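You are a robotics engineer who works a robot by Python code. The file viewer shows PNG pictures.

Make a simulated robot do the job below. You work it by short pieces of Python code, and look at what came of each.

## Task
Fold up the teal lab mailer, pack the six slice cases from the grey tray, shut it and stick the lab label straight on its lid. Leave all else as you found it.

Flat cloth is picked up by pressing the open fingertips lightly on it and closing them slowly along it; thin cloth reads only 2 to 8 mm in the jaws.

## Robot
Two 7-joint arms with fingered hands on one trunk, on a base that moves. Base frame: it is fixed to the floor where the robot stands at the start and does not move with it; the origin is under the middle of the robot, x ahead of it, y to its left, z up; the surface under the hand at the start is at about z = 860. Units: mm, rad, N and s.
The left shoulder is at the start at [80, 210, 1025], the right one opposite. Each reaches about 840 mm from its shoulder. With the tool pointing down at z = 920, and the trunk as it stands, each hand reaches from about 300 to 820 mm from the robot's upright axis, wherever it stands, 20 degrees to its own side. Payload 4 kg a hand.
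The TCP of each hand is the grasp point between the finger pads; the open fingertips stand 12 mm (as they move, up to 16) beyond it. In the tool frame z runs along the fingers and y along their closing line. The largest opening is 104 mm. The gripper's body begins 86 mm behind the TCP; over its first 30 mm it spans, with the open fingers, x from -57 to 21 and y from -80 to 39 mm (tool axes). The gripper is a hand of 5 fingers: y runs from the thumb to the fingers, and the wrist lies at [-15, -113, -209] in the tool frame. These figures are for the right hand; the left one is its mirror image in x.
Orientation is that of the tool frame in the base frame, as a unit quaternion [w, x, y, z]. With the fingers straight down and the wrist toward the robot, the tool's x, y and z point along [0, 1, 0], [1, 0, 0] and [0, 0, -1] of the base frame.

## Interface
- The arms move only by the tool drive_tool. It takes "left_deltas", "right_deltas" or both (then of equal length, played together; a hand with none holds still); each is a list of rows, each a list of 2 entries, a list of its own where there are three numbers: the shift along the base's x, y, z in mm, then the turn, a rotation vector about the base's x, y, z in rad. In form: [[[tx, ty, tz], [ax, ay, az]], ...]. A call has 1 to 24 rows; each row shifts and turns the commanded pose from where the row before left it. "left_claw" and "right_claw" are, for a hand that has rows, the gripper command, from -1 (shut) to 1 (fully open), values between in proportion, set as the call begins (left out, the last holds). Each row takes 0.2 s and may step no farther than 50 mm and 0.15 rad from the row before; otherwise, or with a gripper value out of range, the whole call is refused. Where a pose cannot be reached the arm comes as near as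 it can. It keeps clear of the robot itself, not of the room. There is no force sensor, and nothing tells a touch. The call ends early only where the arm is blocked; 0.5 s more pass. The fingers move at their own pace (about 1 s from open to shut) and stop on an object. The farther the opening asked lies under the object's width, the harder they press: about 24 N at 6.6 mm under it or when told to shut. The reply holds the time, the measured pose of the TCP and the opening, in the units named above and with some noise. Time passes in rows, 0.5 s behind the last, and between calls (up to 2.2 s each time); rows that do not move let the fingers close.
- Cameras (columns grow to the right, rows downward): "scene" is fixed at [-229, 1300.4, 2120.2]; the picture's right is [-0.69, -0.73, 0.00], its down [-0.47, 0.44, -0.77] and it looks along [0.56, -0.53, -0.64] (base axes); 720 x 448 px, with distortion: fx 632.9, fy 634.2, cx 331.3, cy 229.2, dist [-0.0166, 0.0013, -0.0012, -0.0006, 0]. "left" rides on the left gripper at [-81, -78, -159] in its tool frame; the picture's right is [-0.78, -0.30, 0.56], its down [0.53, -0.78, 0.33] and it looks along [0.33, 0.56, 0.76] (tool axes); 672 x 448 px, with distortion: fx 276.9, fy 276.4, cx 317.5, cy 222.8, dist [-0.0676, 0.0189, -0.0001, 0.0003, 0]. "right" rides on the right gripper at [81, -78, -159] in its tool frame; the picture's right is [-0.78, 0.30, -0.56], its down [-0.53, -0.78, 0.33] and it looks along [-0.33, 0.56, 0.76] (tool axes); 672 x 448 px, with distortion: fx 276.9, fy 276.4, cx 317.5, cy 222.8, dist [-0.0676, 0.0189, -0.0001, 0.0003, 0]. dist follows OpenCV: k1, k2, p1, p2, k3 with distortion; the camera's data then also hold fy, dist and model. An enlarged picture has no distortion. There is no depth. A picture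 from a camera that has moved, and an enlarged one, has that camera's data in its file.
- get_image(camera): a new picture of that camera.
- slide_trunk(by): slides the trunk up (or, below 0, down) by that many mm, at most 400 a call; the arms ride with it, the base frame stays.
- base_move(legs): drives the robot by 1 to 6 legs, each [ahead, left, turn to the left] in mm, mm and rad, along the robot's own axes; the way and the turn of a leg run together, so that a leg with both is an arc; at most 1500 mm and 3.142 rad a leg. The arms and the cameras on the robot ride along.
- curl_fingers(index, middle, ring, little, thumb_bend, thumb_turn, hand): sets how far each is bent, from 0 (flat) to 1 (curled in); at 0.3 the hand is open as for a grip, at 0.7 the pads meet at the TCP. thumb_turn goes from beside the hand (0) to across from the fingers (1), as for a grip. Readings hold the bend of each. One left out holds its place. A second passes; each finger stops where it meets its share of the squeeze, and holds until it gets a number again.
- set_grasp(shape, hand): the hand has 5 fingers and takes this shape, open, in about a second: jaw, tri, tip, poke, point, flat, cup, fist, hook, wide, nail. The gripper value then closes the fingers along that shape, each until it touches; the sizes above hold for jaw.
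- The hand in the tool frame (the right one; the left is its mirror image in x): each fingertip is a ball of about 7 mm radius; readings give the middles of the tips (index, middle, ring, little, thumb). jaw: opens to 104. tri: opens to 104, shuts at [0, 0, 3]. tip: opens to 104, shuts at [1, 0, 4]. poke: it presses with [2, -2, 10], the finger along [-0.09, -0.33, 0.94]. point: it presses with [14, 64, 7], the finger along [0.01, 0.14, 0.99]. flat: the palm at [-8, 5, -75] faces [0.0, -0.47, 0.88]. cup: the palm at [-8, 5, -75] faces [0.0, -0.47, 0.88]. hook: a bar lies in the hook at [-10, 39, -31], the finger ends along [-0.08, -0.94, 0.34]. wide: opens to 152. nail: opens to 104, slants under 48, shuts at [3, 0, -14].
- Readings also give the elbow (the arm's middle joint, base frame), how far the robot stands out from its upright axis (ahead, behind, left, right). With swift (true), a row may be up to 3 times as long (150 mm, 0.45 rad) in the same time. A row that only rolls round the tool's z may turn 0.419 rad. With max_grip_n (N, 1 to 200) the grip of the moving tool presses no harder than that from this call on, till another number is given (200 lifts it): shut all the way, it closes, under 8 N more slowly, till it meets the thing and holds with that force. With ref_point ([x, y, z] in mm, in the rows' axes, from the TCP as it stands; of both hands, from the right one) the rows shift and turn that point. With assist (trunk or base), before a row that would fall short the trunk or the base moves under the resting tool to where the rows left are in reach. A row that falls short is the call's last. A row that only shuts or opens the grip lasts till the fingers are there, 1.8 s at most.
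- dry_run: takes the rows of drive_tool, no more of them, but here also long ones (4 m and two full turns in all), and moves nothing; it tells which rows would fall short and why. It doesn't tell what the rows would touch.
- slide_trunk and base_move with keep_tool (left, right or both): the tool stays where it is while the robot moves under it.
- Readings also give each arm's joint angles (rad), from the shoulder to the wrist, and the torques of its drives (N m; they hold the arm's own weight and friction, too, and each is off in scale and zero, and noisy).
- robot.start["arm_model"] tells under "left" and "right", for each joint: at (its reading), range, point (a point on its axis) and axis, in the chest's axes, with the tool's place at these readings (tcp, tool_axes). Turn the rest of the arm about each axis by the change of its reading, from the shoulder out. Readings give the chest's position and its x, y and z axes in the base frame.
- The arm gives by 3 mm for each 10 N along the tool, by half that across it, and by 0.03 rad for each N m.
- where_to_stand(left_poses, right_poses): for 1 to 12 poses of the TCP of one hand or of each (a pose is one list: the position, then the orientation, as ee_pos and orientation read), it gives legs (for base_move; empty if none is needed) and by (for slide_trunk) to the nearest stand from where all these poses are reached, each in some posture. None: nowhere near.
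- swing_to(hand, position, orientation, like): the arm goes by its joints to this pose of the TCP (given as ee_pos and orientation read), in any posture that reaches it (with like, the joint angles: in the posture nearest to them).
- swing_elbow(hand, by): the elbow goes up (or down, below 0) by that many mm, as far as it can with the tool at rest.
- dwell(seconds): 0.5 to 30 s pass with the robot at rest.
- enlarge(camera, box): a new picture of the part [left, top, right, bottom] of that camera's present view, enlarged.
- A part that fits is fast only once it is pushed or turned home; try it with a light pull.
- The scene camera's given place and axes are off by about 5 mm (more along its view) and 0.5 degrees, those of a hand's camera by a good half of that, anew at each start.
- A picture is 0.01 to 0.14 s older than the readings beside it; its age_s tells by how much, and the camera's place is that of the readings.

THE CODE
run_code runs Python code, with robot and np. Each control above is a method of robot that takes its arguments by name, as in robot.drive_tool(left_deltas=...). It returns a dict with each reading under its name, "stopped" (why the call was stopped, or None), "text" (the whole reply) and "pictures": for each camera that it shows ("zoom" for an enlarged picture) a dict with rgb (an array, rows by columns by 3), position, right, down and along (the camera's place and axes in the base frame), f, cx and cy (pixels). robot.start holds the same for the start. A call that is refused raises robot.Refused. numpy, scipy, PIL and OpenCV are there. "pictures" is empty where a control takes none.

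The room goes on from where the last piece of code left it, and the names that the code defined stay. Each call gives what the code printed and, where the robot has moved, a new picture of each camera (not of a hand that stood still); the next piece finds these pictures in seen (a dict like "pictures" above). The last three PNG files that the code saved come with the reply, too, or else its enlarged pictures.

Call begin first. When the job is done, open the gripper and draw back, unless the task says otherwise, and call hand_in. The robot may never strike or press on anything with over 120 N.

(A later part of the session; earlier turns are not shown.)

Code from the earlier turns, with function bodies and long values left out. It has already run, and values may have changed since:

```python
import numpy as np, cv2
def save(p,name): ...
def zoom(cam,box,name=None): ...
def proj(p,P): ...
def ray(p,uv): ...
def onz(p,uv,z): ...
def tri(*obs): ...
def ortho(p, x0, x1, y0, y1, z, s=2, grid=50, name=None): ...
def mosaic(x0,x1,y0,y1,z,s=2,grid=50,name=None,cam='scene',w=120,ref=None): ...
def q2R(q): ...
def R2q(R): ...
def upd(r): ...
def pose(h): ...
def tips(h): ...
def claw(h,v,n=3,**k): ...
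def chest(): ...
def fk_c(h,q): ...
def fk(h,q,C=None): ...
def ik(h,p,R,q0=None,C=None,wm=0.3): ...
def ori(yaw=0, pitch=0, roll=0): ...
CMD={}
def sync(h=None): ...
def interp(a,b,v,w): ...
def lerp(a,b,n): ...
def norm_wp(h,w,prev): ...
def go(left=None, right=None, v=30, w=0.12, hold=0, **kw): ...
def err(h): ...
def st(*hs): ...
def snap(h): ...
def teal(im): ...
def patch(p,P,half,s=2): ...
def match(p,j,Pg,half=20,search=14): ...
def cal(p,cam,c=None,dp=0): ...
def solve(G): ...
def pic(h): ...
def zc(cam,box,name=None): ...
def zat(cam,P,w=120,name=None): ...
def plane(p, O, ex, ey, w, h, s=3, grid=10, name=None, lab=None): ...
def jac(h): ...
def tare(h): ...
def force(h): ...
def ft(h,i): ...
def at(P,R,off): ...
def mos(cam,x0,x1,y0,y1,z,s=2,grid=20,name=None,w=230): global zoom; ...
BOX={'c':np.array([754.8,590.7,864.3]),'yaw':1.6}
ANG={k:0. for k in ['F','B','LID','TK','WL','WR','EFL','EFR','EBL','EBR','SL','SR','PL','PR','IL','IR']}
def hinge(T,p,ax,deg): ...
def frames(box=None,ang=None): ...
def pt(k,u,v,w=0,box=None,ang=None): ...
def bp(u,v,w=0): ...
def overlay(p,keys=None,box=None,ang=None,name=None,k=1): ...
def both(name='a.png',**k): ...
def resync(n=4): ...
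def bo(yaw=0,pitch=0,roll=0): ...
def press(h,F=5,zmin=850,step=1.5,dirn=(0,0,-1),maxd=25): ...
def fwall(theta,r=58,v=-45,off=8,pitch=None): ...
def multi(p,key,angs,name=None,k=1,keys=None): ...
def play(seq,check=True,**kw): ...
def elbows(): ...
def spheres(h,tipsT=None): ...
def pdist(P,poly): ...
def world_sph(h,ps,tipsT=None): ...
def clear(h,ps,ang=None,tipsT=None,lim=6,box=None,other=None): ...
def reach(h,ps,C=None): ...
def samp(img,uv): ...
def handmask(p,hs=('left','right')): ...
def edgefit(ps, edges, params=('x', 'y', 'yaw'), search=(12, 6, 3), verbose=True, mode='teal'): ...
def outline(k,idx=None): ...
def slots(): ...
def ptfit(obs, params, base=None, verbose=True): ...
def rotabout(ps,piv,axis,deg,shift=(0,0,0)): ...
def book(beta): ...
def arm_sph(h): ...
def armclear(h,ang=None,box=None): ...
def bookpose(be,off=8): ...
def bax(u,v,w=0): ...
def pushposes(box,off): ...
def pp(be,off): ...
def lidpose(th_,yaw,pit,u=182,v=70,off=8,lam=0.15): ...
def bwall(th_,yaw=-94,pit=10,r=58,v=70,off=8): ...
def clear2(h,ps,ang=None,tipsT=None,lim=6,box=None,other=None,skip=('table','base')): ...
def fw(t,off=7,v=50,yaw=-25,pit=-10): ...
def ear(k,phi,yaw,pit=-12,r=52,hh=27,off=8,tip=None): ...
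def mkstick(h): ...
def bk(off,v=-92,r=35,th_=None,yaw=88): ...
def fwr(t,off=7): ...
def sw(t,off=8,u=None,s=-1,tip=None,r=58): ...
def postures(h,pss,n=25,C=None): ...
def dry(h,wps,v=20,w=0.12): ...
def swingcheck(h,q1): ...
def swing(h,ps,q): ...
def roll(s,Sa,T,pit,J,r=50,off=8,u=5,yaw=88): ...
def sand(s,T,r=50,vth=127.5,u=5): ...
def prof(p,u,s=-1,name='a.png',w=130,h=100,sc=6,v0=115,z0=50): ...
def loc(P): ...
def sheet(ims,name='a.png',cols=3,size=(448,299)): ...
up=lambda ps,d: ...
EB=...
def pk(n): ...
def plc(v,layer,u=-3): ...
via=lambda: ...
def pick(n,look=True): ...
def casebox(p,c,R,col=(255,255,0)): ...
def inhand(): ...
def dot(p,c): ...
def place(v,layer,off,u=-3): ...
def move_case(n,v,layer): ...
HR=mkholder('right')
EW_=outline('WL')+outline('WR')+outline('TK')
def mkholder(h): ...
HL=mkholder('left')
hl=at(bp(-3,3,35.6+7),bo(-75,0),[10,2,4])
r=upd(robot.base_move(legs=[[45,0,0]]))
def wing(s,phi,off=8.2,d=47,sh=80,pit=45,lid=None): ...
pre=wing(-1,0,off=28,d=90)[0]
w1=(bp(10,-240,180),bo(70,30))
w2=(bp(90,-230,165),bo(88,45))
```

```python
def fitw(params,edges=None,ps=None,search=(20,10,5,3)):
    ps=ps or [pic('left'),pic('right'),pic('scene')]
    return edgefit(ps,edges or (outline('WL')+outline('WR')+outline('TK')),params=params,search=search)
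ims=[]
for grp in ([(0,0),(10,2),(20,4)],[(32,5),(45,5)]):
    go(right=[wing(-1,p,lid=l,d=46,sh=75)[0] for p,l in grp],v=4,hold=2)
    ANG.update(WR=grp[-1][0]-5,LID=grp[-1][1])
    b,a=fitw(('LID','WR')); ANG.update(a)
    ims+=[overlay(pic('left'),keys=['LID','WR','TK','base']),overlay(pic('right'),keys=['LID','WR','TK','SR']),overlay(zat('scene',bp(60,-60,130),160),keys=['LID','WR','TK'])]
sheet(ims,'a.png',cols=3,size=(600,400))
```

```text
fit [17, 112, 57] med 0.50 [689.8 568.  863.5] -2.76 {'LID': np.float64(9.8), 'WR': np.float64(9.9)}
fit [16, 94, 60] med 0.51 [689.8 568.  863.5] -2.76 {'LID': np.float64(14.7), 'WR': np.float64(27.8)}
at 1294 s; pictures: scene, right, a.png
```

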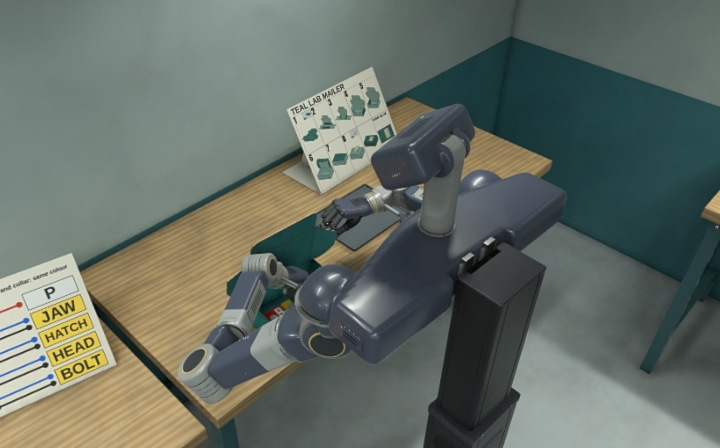

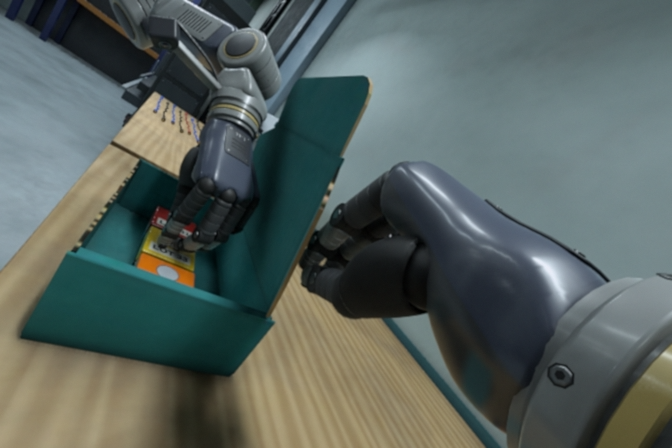

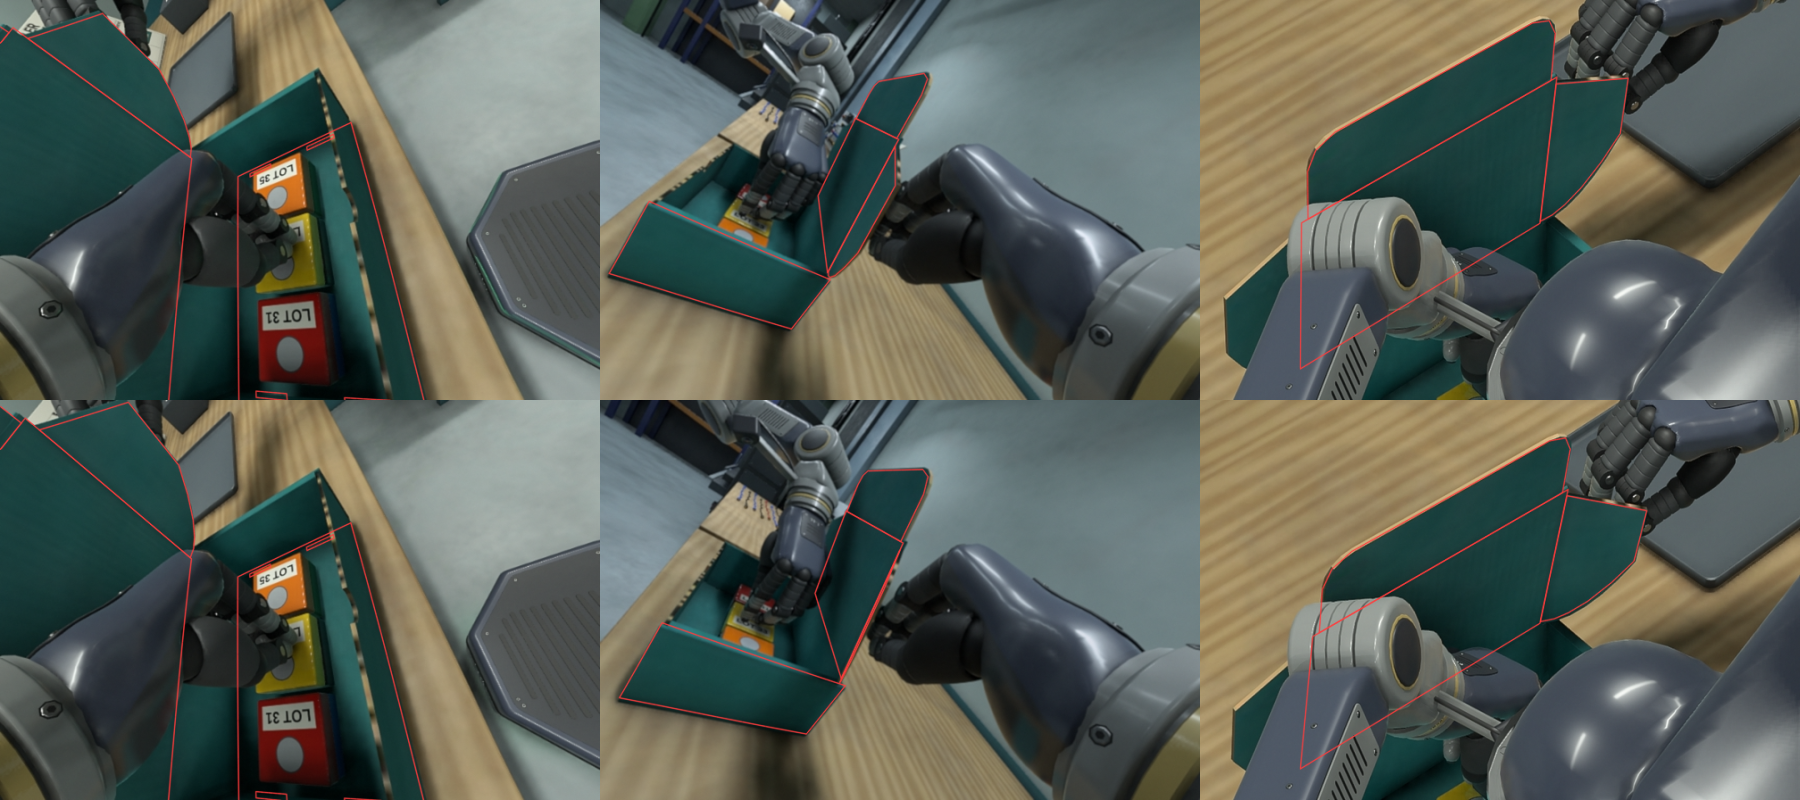

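```python
def wloc(s):
    h='left' if s>0 else 'right'; n='L' if s>0 else 'R'; F=frames()['W'+n]; q=np.linalg.inv(F)@np.r_[tips(h)[0],1]; return np.array([q[0]-148,abs(q[1])-107.7,q[2]])
print(wloc(-1))
ims=[]
for p,l in ((44,14),(58,12),(72,9)):
    go(right=[wing(-1,p,lid=l,d=46,sh=75)[0]],v=4,hold=2)
    ANG.update(WR=p-3,LID=l+1)
    b,a=fitw(('LID','WR')); ANG.update(a); print(wloc(-1))
    ims+=[overlay(pic('left'),keys=['LID','WR','TK','base']),overlay(pic('right'),keys=['LID','WR','TK','SR']),overlay(zat('scene',bp(60,-60,130),160),keys=['LID','WR','TK'])]
    if abs(ANG['WR']-p)>12: break
sheet(ims,'a.png',cols=3,size=(600,400))
```

```text
[78.8 44.6 -6.5]
fit [15, 65, 44] med 0.98 [689.8 568.  863.5] -2.76 {'LID': np.float64(20.7), 'WR': np.float64(29.4)}
[78.4 44.2 -4.4]
at 1295 s; pictures: scene, right, a.png
```

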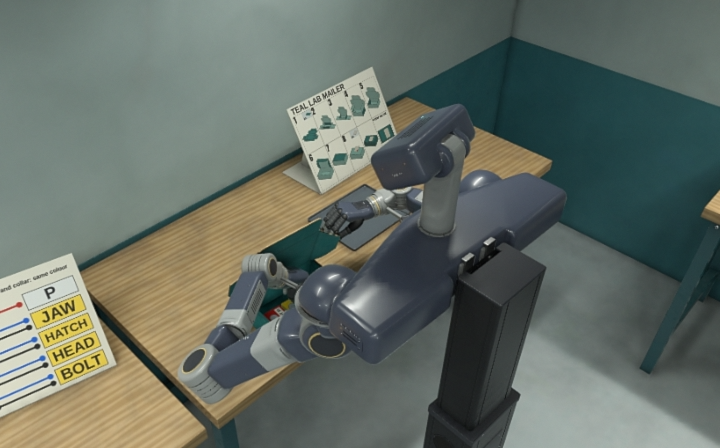

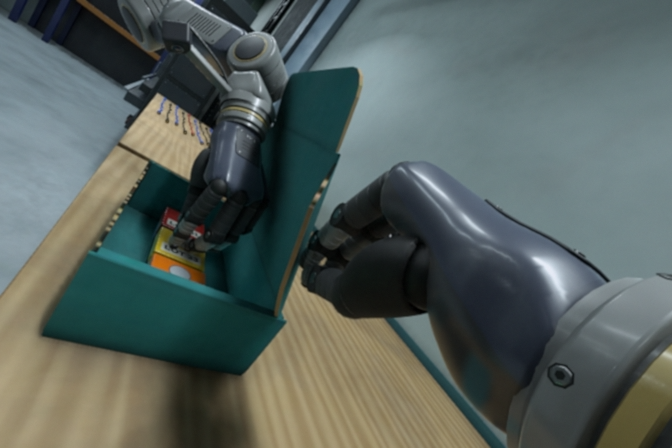

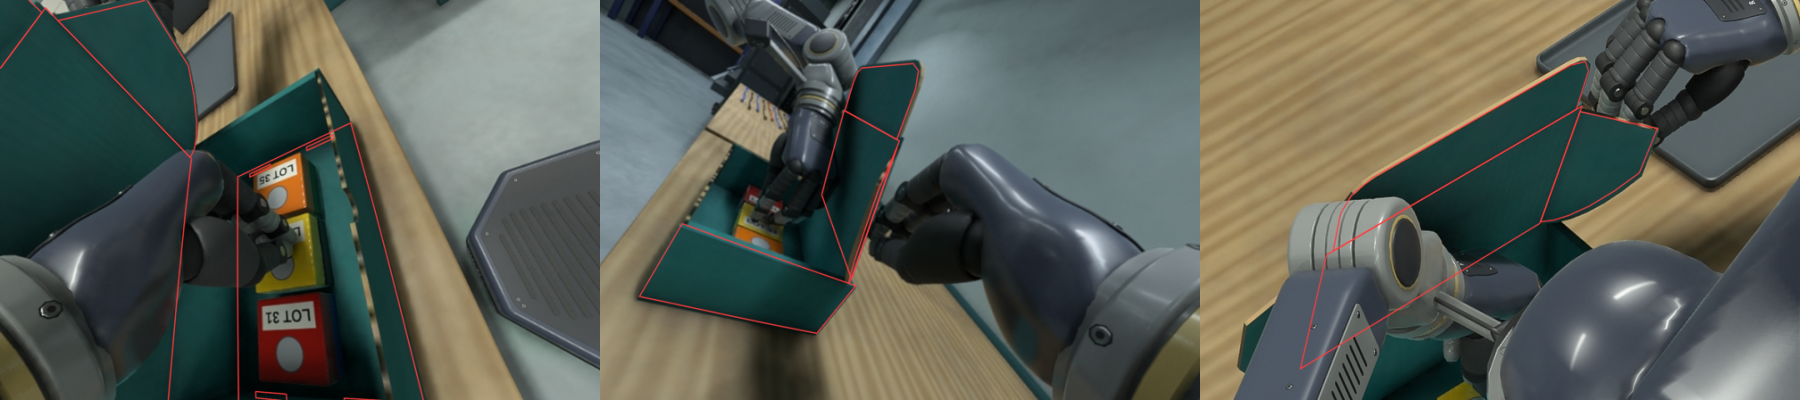

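```python
print(clear2('left',CMD['left'],tipsT=HL,lim=25), clear2('right',CMD['right'],tipsT=HR,lim=10))
go(right=[wing(-1,20,lid=8,d=46,sh=75)[0],wing(-1,5,lid=0,d=46,sh=70,off=16)[0]],v=6,hold=3)
ANG.update(WR=15,LID=7); b,a=fitw(('LID','WR','TK')); ANG.update(a)
for u_,yw,pi_ in ((12,-90,0),(15,-90,0),(15,-95,0),(15,-90,15),(15,-100,10)):
    h2=at(bp(u_,3,35.6+3),bo(yw,pi_),[10,2,4]); print(u_,yw,pi_,clear2('left',h2,ang={'LID':0,'TK':0},tipsT=HL,lim=30))
both('a.png')
```

```text
{'LID/wrist': 2, 'TK/wrist': -12, 'WL/wrist': 7} {'WR/idxT': -4}
fit [18, 139, 68] med 0.50 [689.8 568.  863.5] -2.76 {'LID': np.float64(5.7), 'WR': np.float64(13.1), 'TK': np.float64(0.9)}
12 -90 0 {'B/lit2': 28, 'LID/wrist': 15, 'TK/wrist': 10, 'WL/wrist': 17}
15 -90 0 {'B/lit2': 25, 'LID/wrist': 12, 'TK/wrist': 7, 'WL/wrist': 14}
15 -95 0 {'B/lit2': 26, 'LID/wrist': 4, 'TK/wrist': -3, 'WL/wrist': 6}
15 -90 15 {'B/lit2': 25, 'LID/palm': 17, 'TK/wrist': 29, 'WL/wrist': 9}
15 -100 10 {'B/litT': 26, 'LID/wrist': -6, 'TK/wrist': 0, 'WL/wrist': -10}
at 1298 s; pictures: scene, right, a.png
```

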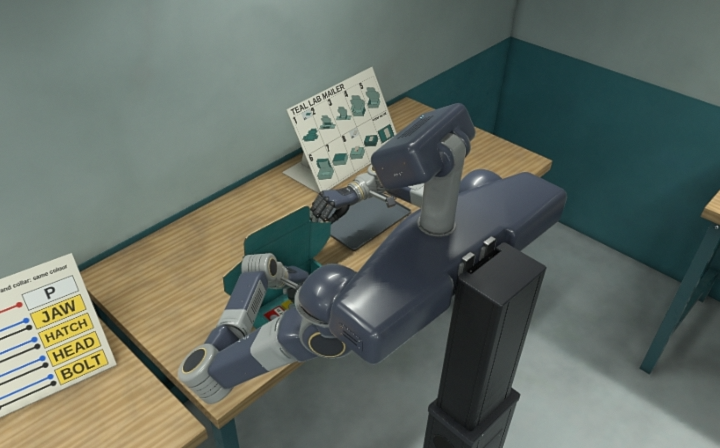

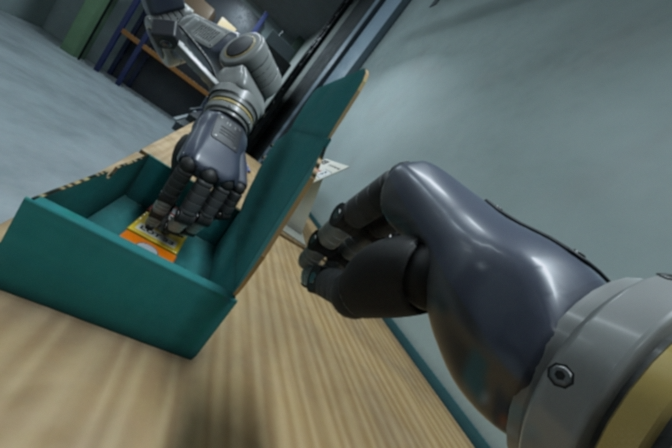

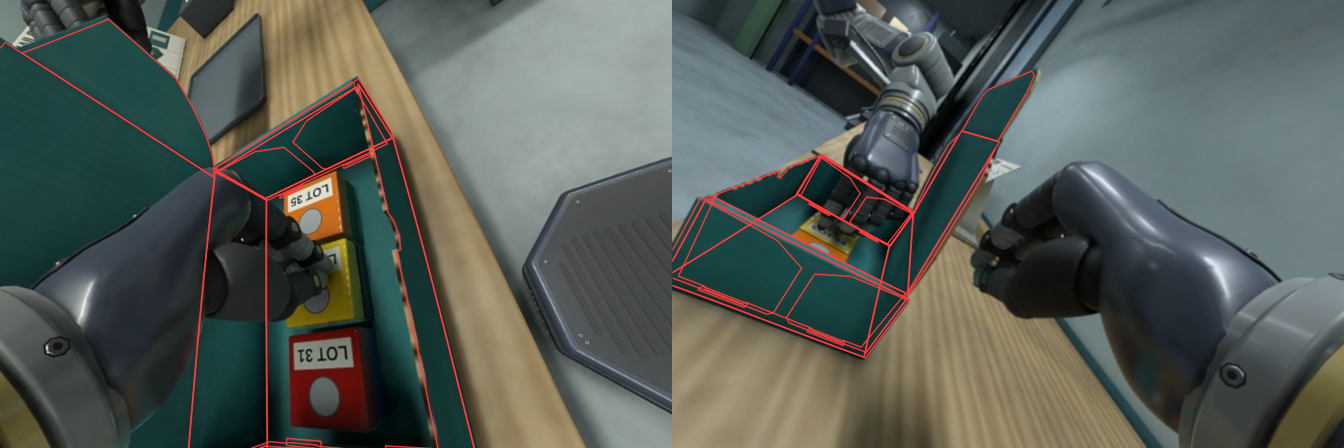

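```python
go(right=[wing(-1,0,lid=-3,d=46,sh=70,off=16)[0]],v=6)
h2=at(bp(12,3,35.6+7),bo(-99,0),[10,2,4])
dry('left',[up(CMD['left'],15),up(h2,11),h2])
go(left=[up(CMD['left'],15)],v=5); go(left=[up(h2,11)],v=6,w=0.05); go(left=[up(h2,2)],v=4)
press('left',9,step=1.5,maxd=12)
b,a=fitw(('LID','WR','TK')); ANG.update(a); print(clear2('left',CMD['left'],tipsT=HL,lim=25),armclear('left'))
both('a.png')
```

```text
every row is in reach
left press 9.0 cmd [692.6 574.4 903.1] F [ 0.3 -0.  -9.4] tips z [902.  902.6 907.2 933.4 905.5]
fit [14, 89, 58] med 0.49 [689.8 568.  863.5] -2.76 {'LID': np.float64(1.3), 'WR': np.float64(14.0), 'TK': np.float64(1.5)}
{'LID/wrist': -4, 'TK/wrist': -13, 'WL/wrist': 0} [(-11, 'TK'), (0, 'LID')]
at 1306 s; pictures: scene, right, left, a.png
```

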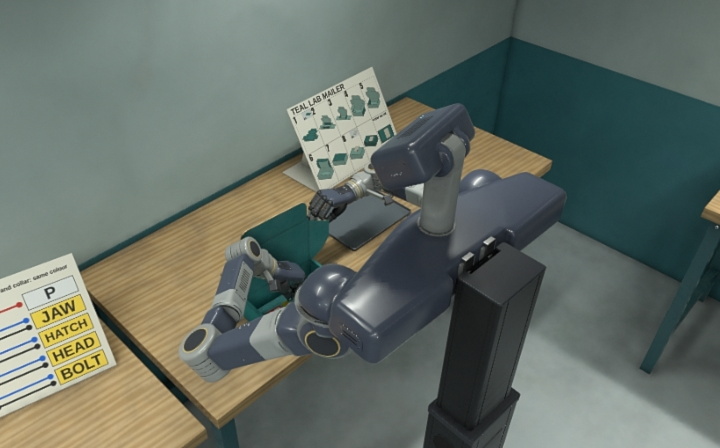

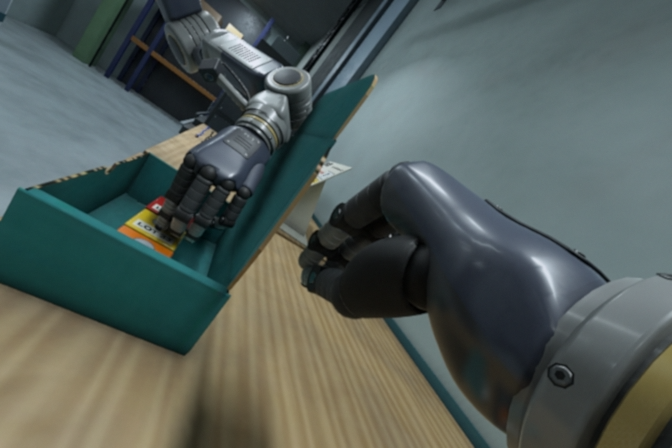

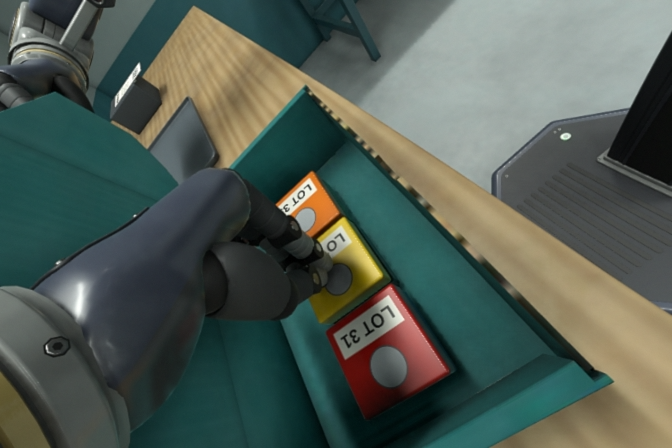

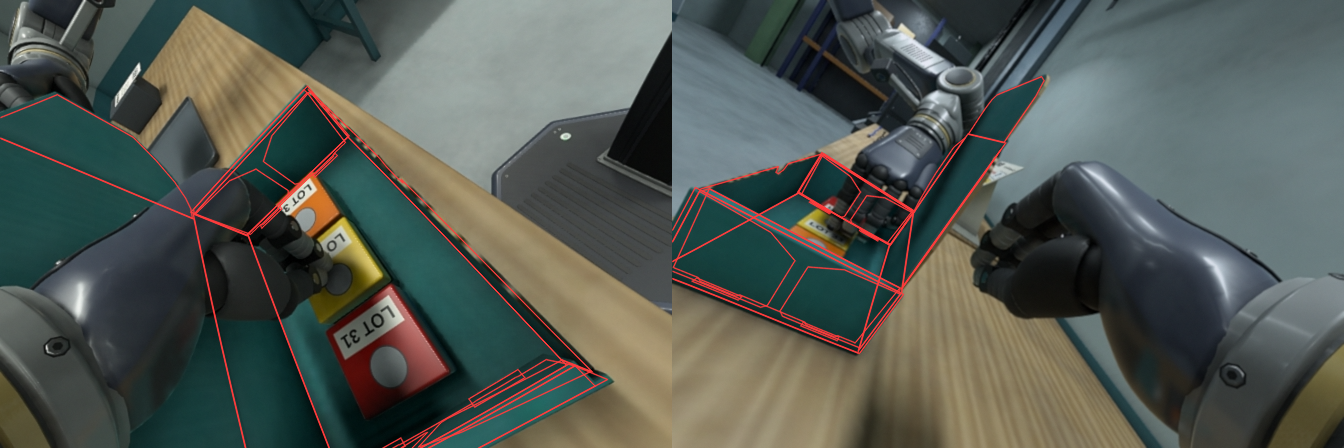

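```python
ims=[]
for grp in ([(14,2),(30,3),(45,3)],[(60,3),(75,2)],[(90,1)]):
    go(right=[wing(-1,p,lid=l,d=46,sh=72)[0] for p,l in grp],v=4,hold=2)
    p=grp[-1][0]; ANG.update(WR=p-3,LID=2)
    b,a=fitw(('LID','WR')); ANG.update(a); print(wloc(-1))
    ims+=[overlay(pic('left'),keys=['LID','WR','TK','base']),overlay(pic('right'),keys=['LID','WR','TK','SR']),overlay(zat('scene',bp(60,-60,130),160),keys=['LID','WR','TK'])]
    if abs(ANG['WR']-p)>14: break
sheet(ims,'a.png',cols=3,size=(600,400))
```

```text
fit [11, 76, 62] med 0.50 [689.8 568.  863.5] -2.76 {'LID': np.float64(1.8), 'WR': np.float64(43.0)}
[71.8 49.4 -6.5]
fit [9, 67, 64] med 0.53 [689.8 568.  863.5] -2.76 {'LID': np.float64(1.9), 'WR': np.float64(70.9)}
[73.5 48.1 -8. ]
fit [11, 60, 61] med 0.57 [689.8 568.  863.5] -2.76 {'LID': np.float64(2.0), 'WR': np.float64(87.4)}
[74.8 45.8 -6.7]
at 1312 s; pictures: scene, right, a.png
```

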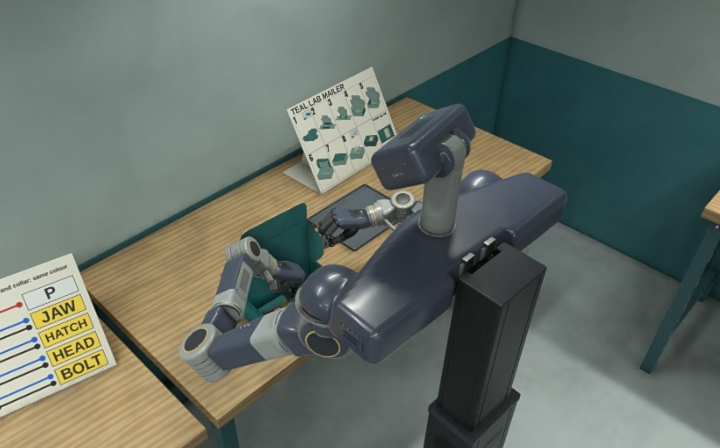

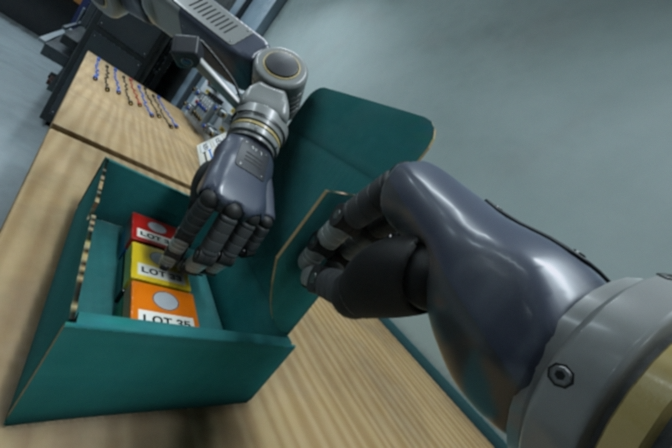

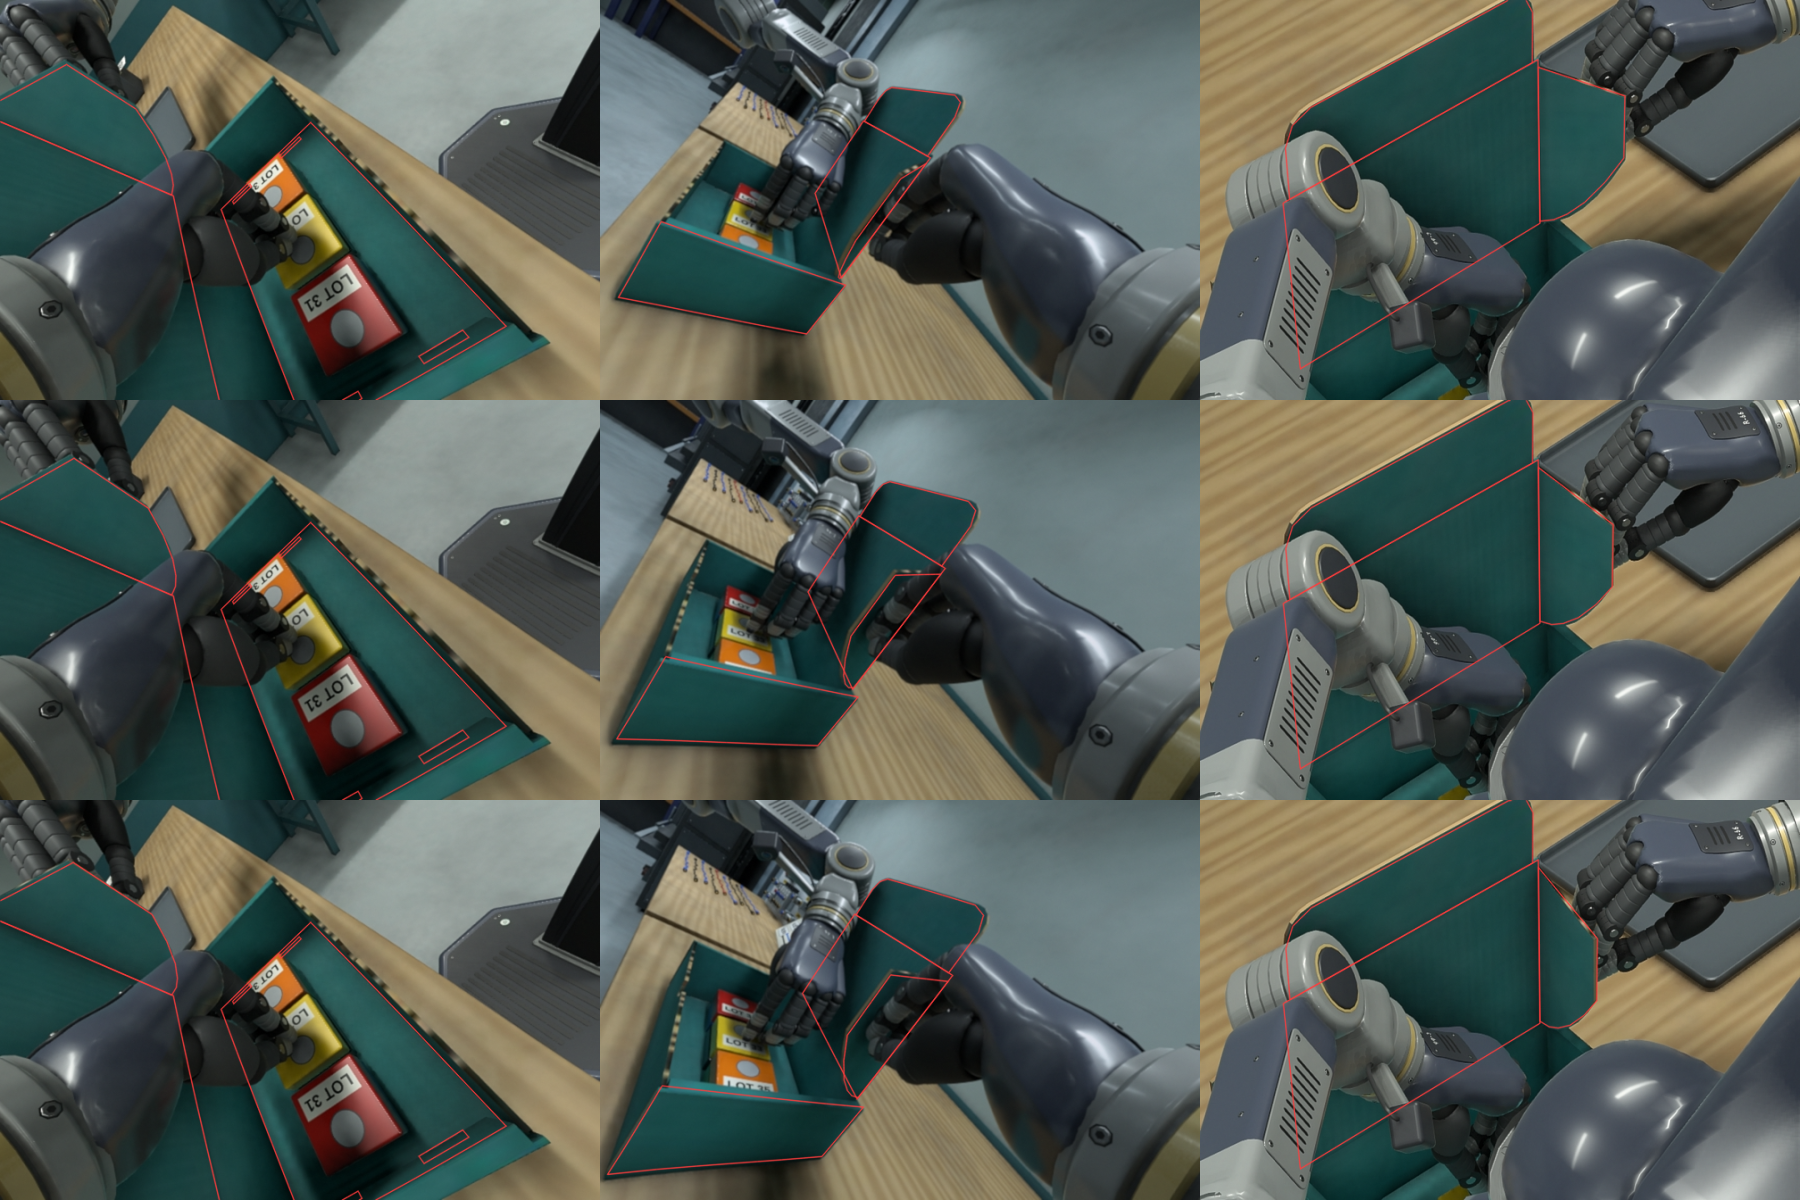

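```python
def overfold(s,phi,hold=7,back=72):
    h='left' if s>0 else 'right'; n='WL' if s>0 else 'WR'
    go(**{h:[wing(s,(phi+90)/2,lid=1,d=46,sh=72)[0],wing(s,phi,lid=0,d=46,sh=72)[0]]},v=4,hold=2)
    ANG[n]=phi-3; upd(robot.dwell(seconds=hold)); b,a=fitw(('LID',n),edges=outline(n)+outline('TK')); ANG.update(a); print('held',wloc(s))
    go(**{h:[wing(s,92,lid=1,d=46,sh=72)[0],wing(s,back,lid=1,d=46,sh=72,off=12)[0]]},v=5,hold=4)
    ANG[n]=phi*0.75; b,a=fitw(('LID',n),edges=outline(n)+outline('TK')); ANG.update(a)
    return [overlay(pic('left'),keys=['LID',n,'TK','base']),overlay(pic('right'),keys=['LID',n,'TK']),overlay(zat('scene',bp(60,s*60,130),160),keys=['LID',n,'TK'])]
ims=overfold(-1,113); sheet(ims,'a.png',cols=3,size=(600,400))
```

```text
fit [8, 47, 58] med 0.61 [689.8 568.  863.5] -2.76 {'LID': np.float64(1.5), 'WR': np.float64(107.1)}
held [74.7 45.8 -5.4]
fit [10, 63, 66] med 0.90 [689.8 568.  863.5] -2.76 {'LID': np.float64(1.8), 'WR': np.float64(84.2)}
at 1324 s; pictures: scene, right, a.png
```

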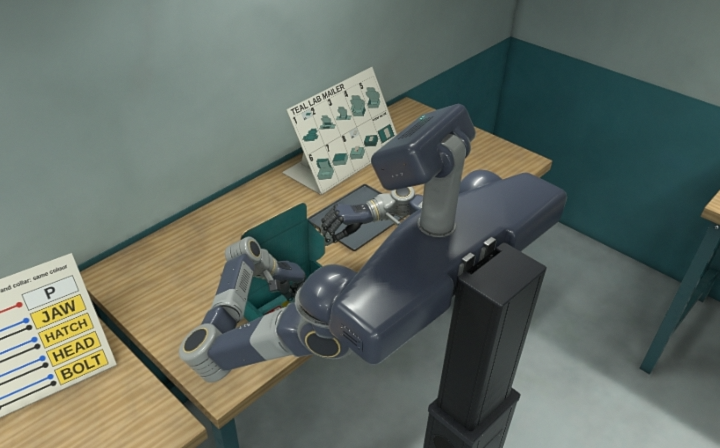

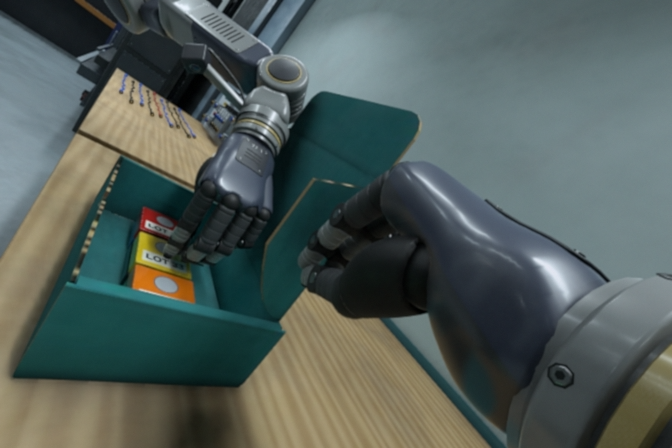

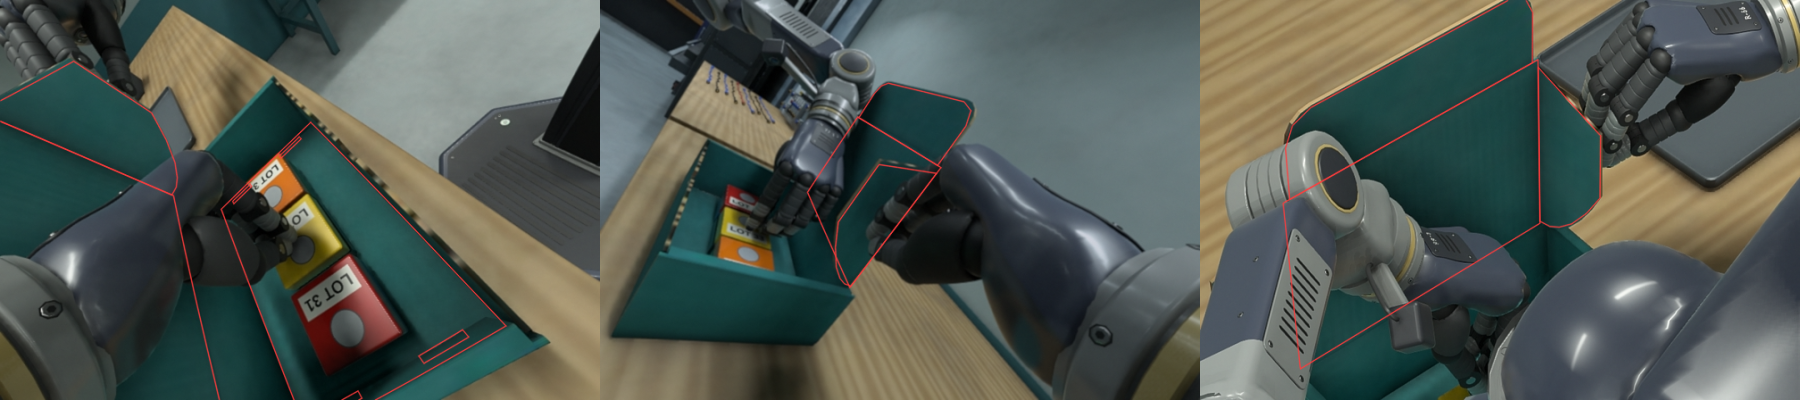

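```python
go(right=[(bp(-10,-200,170),bo(70,30)),(bp(-40,-200,200),bo(60,0))],v=15)
go(left=[up(CMD['left'],15)],v=5); go(left=[at(bp(-10,10,80),bo(-80,0),[10,2,4]),(bp(-30,60,150),bo(-70,0)),(bp(-40,200,200),bo(-60,0))],v=15,hold=2)
ANG['LID']=4; b,a=fitw(('x','y','yaw','LID','TK','WL','WR'),edges=EB+EW_,search=(10,5,3)); BOX.update(b); ANG.update(a)
for u_,v_,yw,pi_ in ((12,3,99,0),(12,20,99,0),(12,22,101,-8),(12,22,103,-15),(12,15,103,-15)):
    h2=at(bp(u_,v_,35.6+3),bo(yw,pi_),[-10,2,4]); print(u_,v_,yw,pi_,clear2('right',h2,ang={'LID':1.5,'TK':1.5,'WL':114},tipsT=HR,lim=25))
both('a.png')
```

```text
fit [198, 208, 122] med 0.50 [688.8 568.2 863.5] -2.36 {'LID': np.float64(1.9), 'TK': np.float64(-2.4), 'WL': np.float64(1.6), 'WR': np.float64(84.5)}
12 3 99 0 {'LID/wrist': -3, 'TK/wrist': -15, 'WR/wrist': -13}
12 20 99 0 {'LID/wrist': -3, 'TK/wrist': -16, 'WR/wrist': -1}
12 22 101 -8 {'LID/wrist': 0, 'TK/wrist': -15, 'WL/palm': 14}
12 22 103 -15 {'LID/wrist': 6, 'TK/wrist': -12, 'WL/palm': 7}
12 15 103 -15 {'LID/wrist': 6, 'TK/wrist': -12, 'WL/palm': 13}
at 1331 s; pictures: scene, right, left, a.png
```

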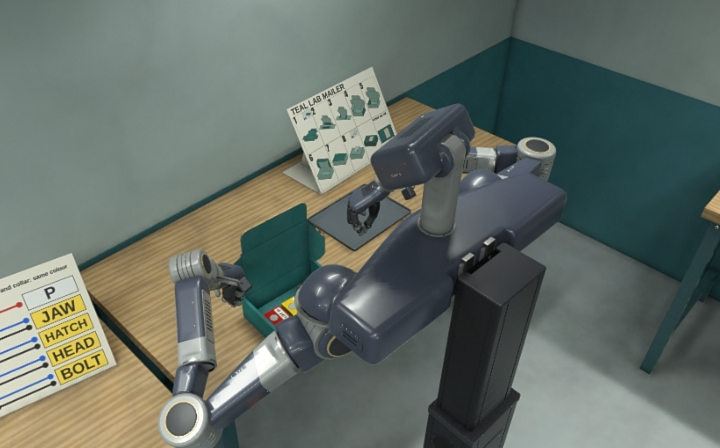

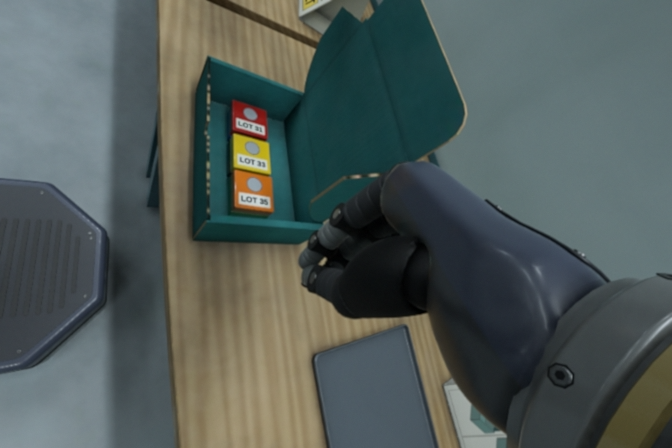

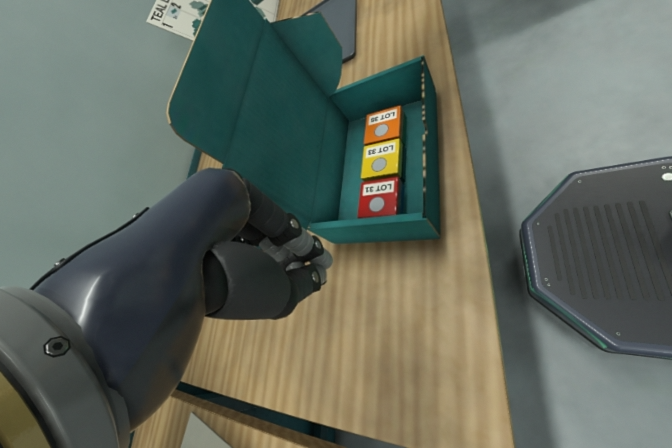

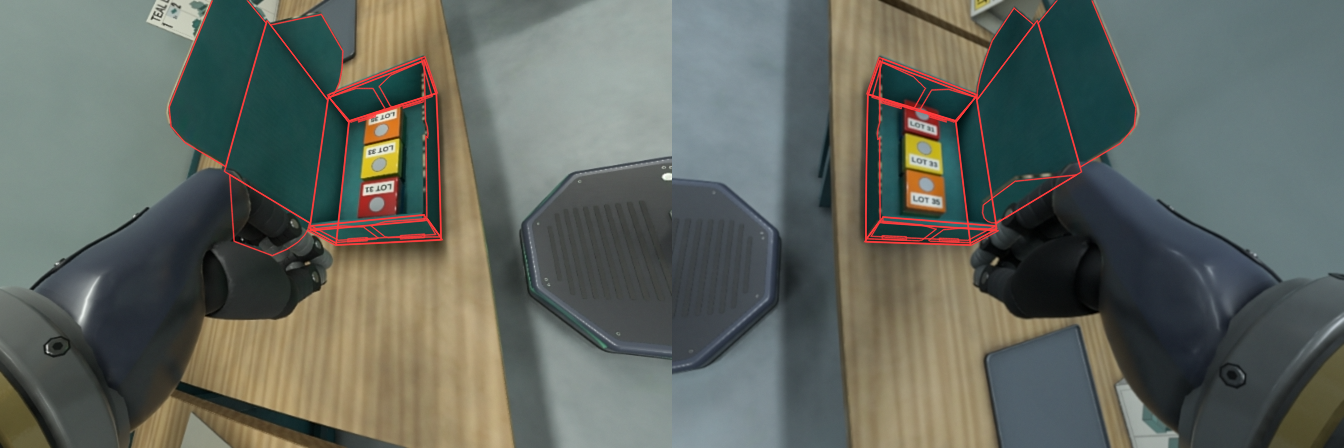

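```python
h2=at(bp(12,18,35.6+7),bo(101,-8),[-10,2,4]); h1=at(bp(-15,18,60),bo(85,-8),[-10,2,4])
wps=[(bp(-45,-60,190),bo(75,-5)),up(h1,110),h1,up(h2,11)]
cur=CMD['right']
for w_ in wps:
    for ps_ in lerp(cur,w_,4): 
        c_=clear2('right',ps_,tipsT=HR,lim=8)
        if c_: print(ps_[0],c_)
    cur=w_
dry('right',wps+[h2])
preL=wing(1,0,off=28,d=90)[0]; w1=(bp(10,240,180),bo(-70,30)); w2=(bp(90,230,165),bo(-88,45))
dry('left',[w1,w2,preL,wing(1,0,off=22)[0]]+[wing(1,p)[0] for p in (0,45,90,118)])
```

```text
[685.  583.8 922.9] {'TK/wrist': 0}
[691.9 582.8 921.3] {'LID/wrist': 6, 'TK/wrist': -13}
every row is in reach
every row is in reach
at 1331 s; pictures: scene
```

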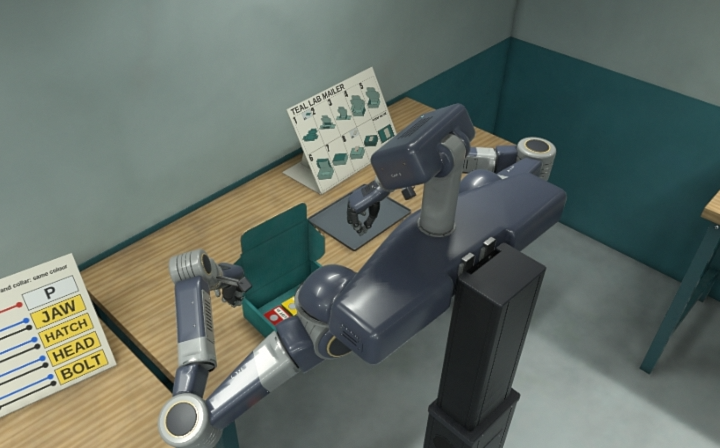

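```python
go(left=[w1,w2,preL],v=20)
go(right=wps[:3],v=18); go(right=[wps[3]],v=6,w=0.05); go(right=[up(h2,2)],v=4)
press('right',9,step=1.5,maxd=12)
go(left=[wing(1,0,off=22)[0]],v=10,hold=1)
b,a=fitw(('LID','WR','TK','WL')); ANG.update(a); elbows(); print(armclear('right'))
both('a.png')
```

```text
right press 12.0 cmd [691.9 582.8 900.3] F [-0.1 -0.  -9.5] tips z [903.2 902.3 906.2 935.3 905.1]
fit [69, 12, 72] med 0.14 [688.8 568.2 863.5] -2.36 {'LID': np.float64(1.7), 'WR': np.float64(62.9), 'TK': np.float64(-1.0), 'WL': np.float64(1.5)}
elbows [511.5, 942.1, 1105.6] [592.9, 237.6, 1195.8]
[(-8, 'TK'), (12, 'LID')]
at 1347 s; pictures: scene, right, left, a.png
```

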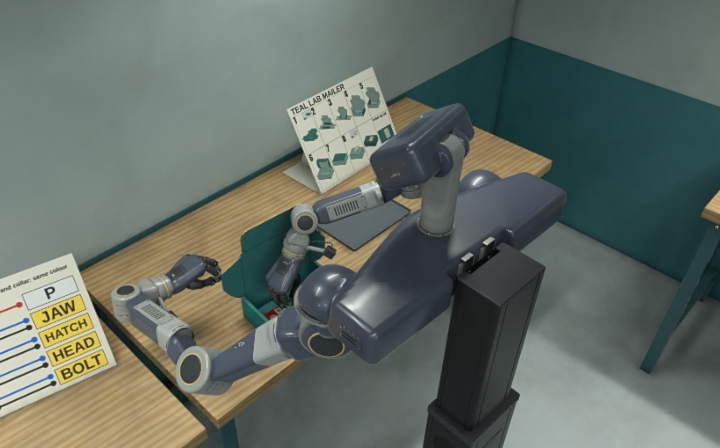

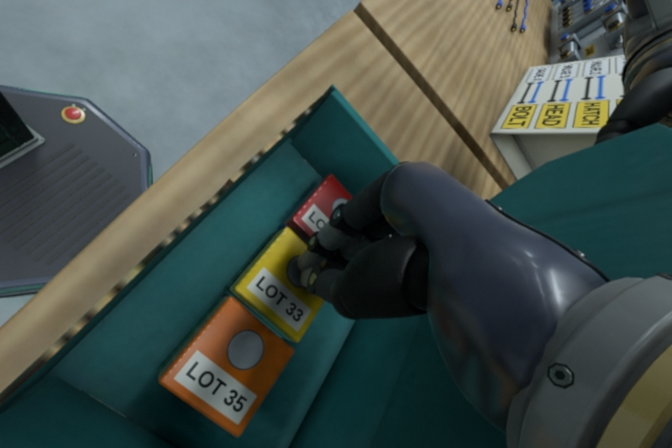

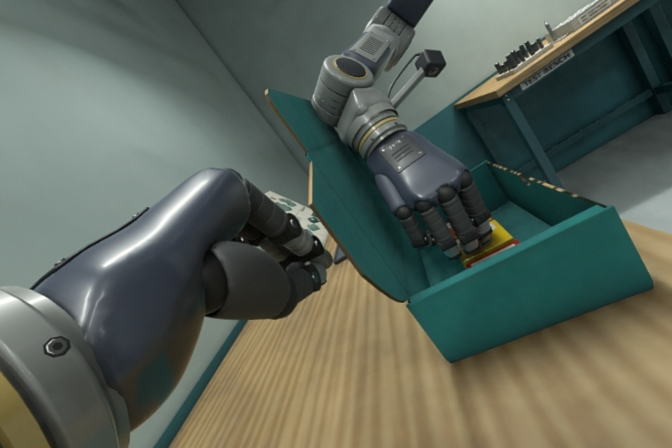

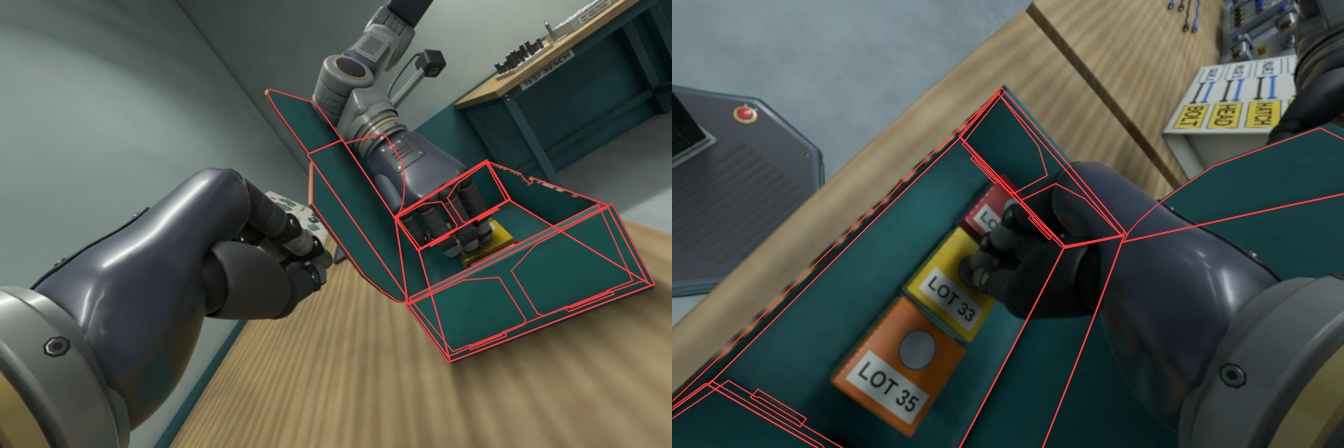

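```python
ANG['WR']=84.5; ims=[]
for grp in ([(0,2),(15,3),(30,3),(45,3)],[(60,3),(75,2),(90,1)]):
    go(left=[wing(1,p,lid=l,d=46,sh=72)[0] for p,l in grp],v=4,hold=2)
    p=grp[-1][0]; ANG.update(WL=p-3,LID=2)
    b,a=fitw(('LID','WL'),edges=outline('WL')+outline('TK')); ANG.update(a); print(wloc(1))
    ims+=[overlay(pic('left'),keys=['LID','WL','TK','SL']),overlay(pic('right'),keys=['LID','WL','TK']),overlay(zat('scene',bp(60,60,130),160),keys=['LID','WL','TK'])]
    if abs(ANG['WL']-p)>14: break
sheet(ims,'a.png',cols=3,size=(600,400))
```

```text
fit [65, 10, 56] med 0.49 [688.8 568.2 863.5] -2.36 {'LID': np.float64(2.8), 'WL': np.float64(42.7)}
[73.9 42.5 -4.7]
fit [43, 6, 43] med 0.53 [688.8 568.2 863.5] -2.36 {'LID': np.float64(3.0), 'WL': np.float64(94.2)}
[75.8 40.9 -7.5]
at 1354 s; pictures: scene, left, a.png
```

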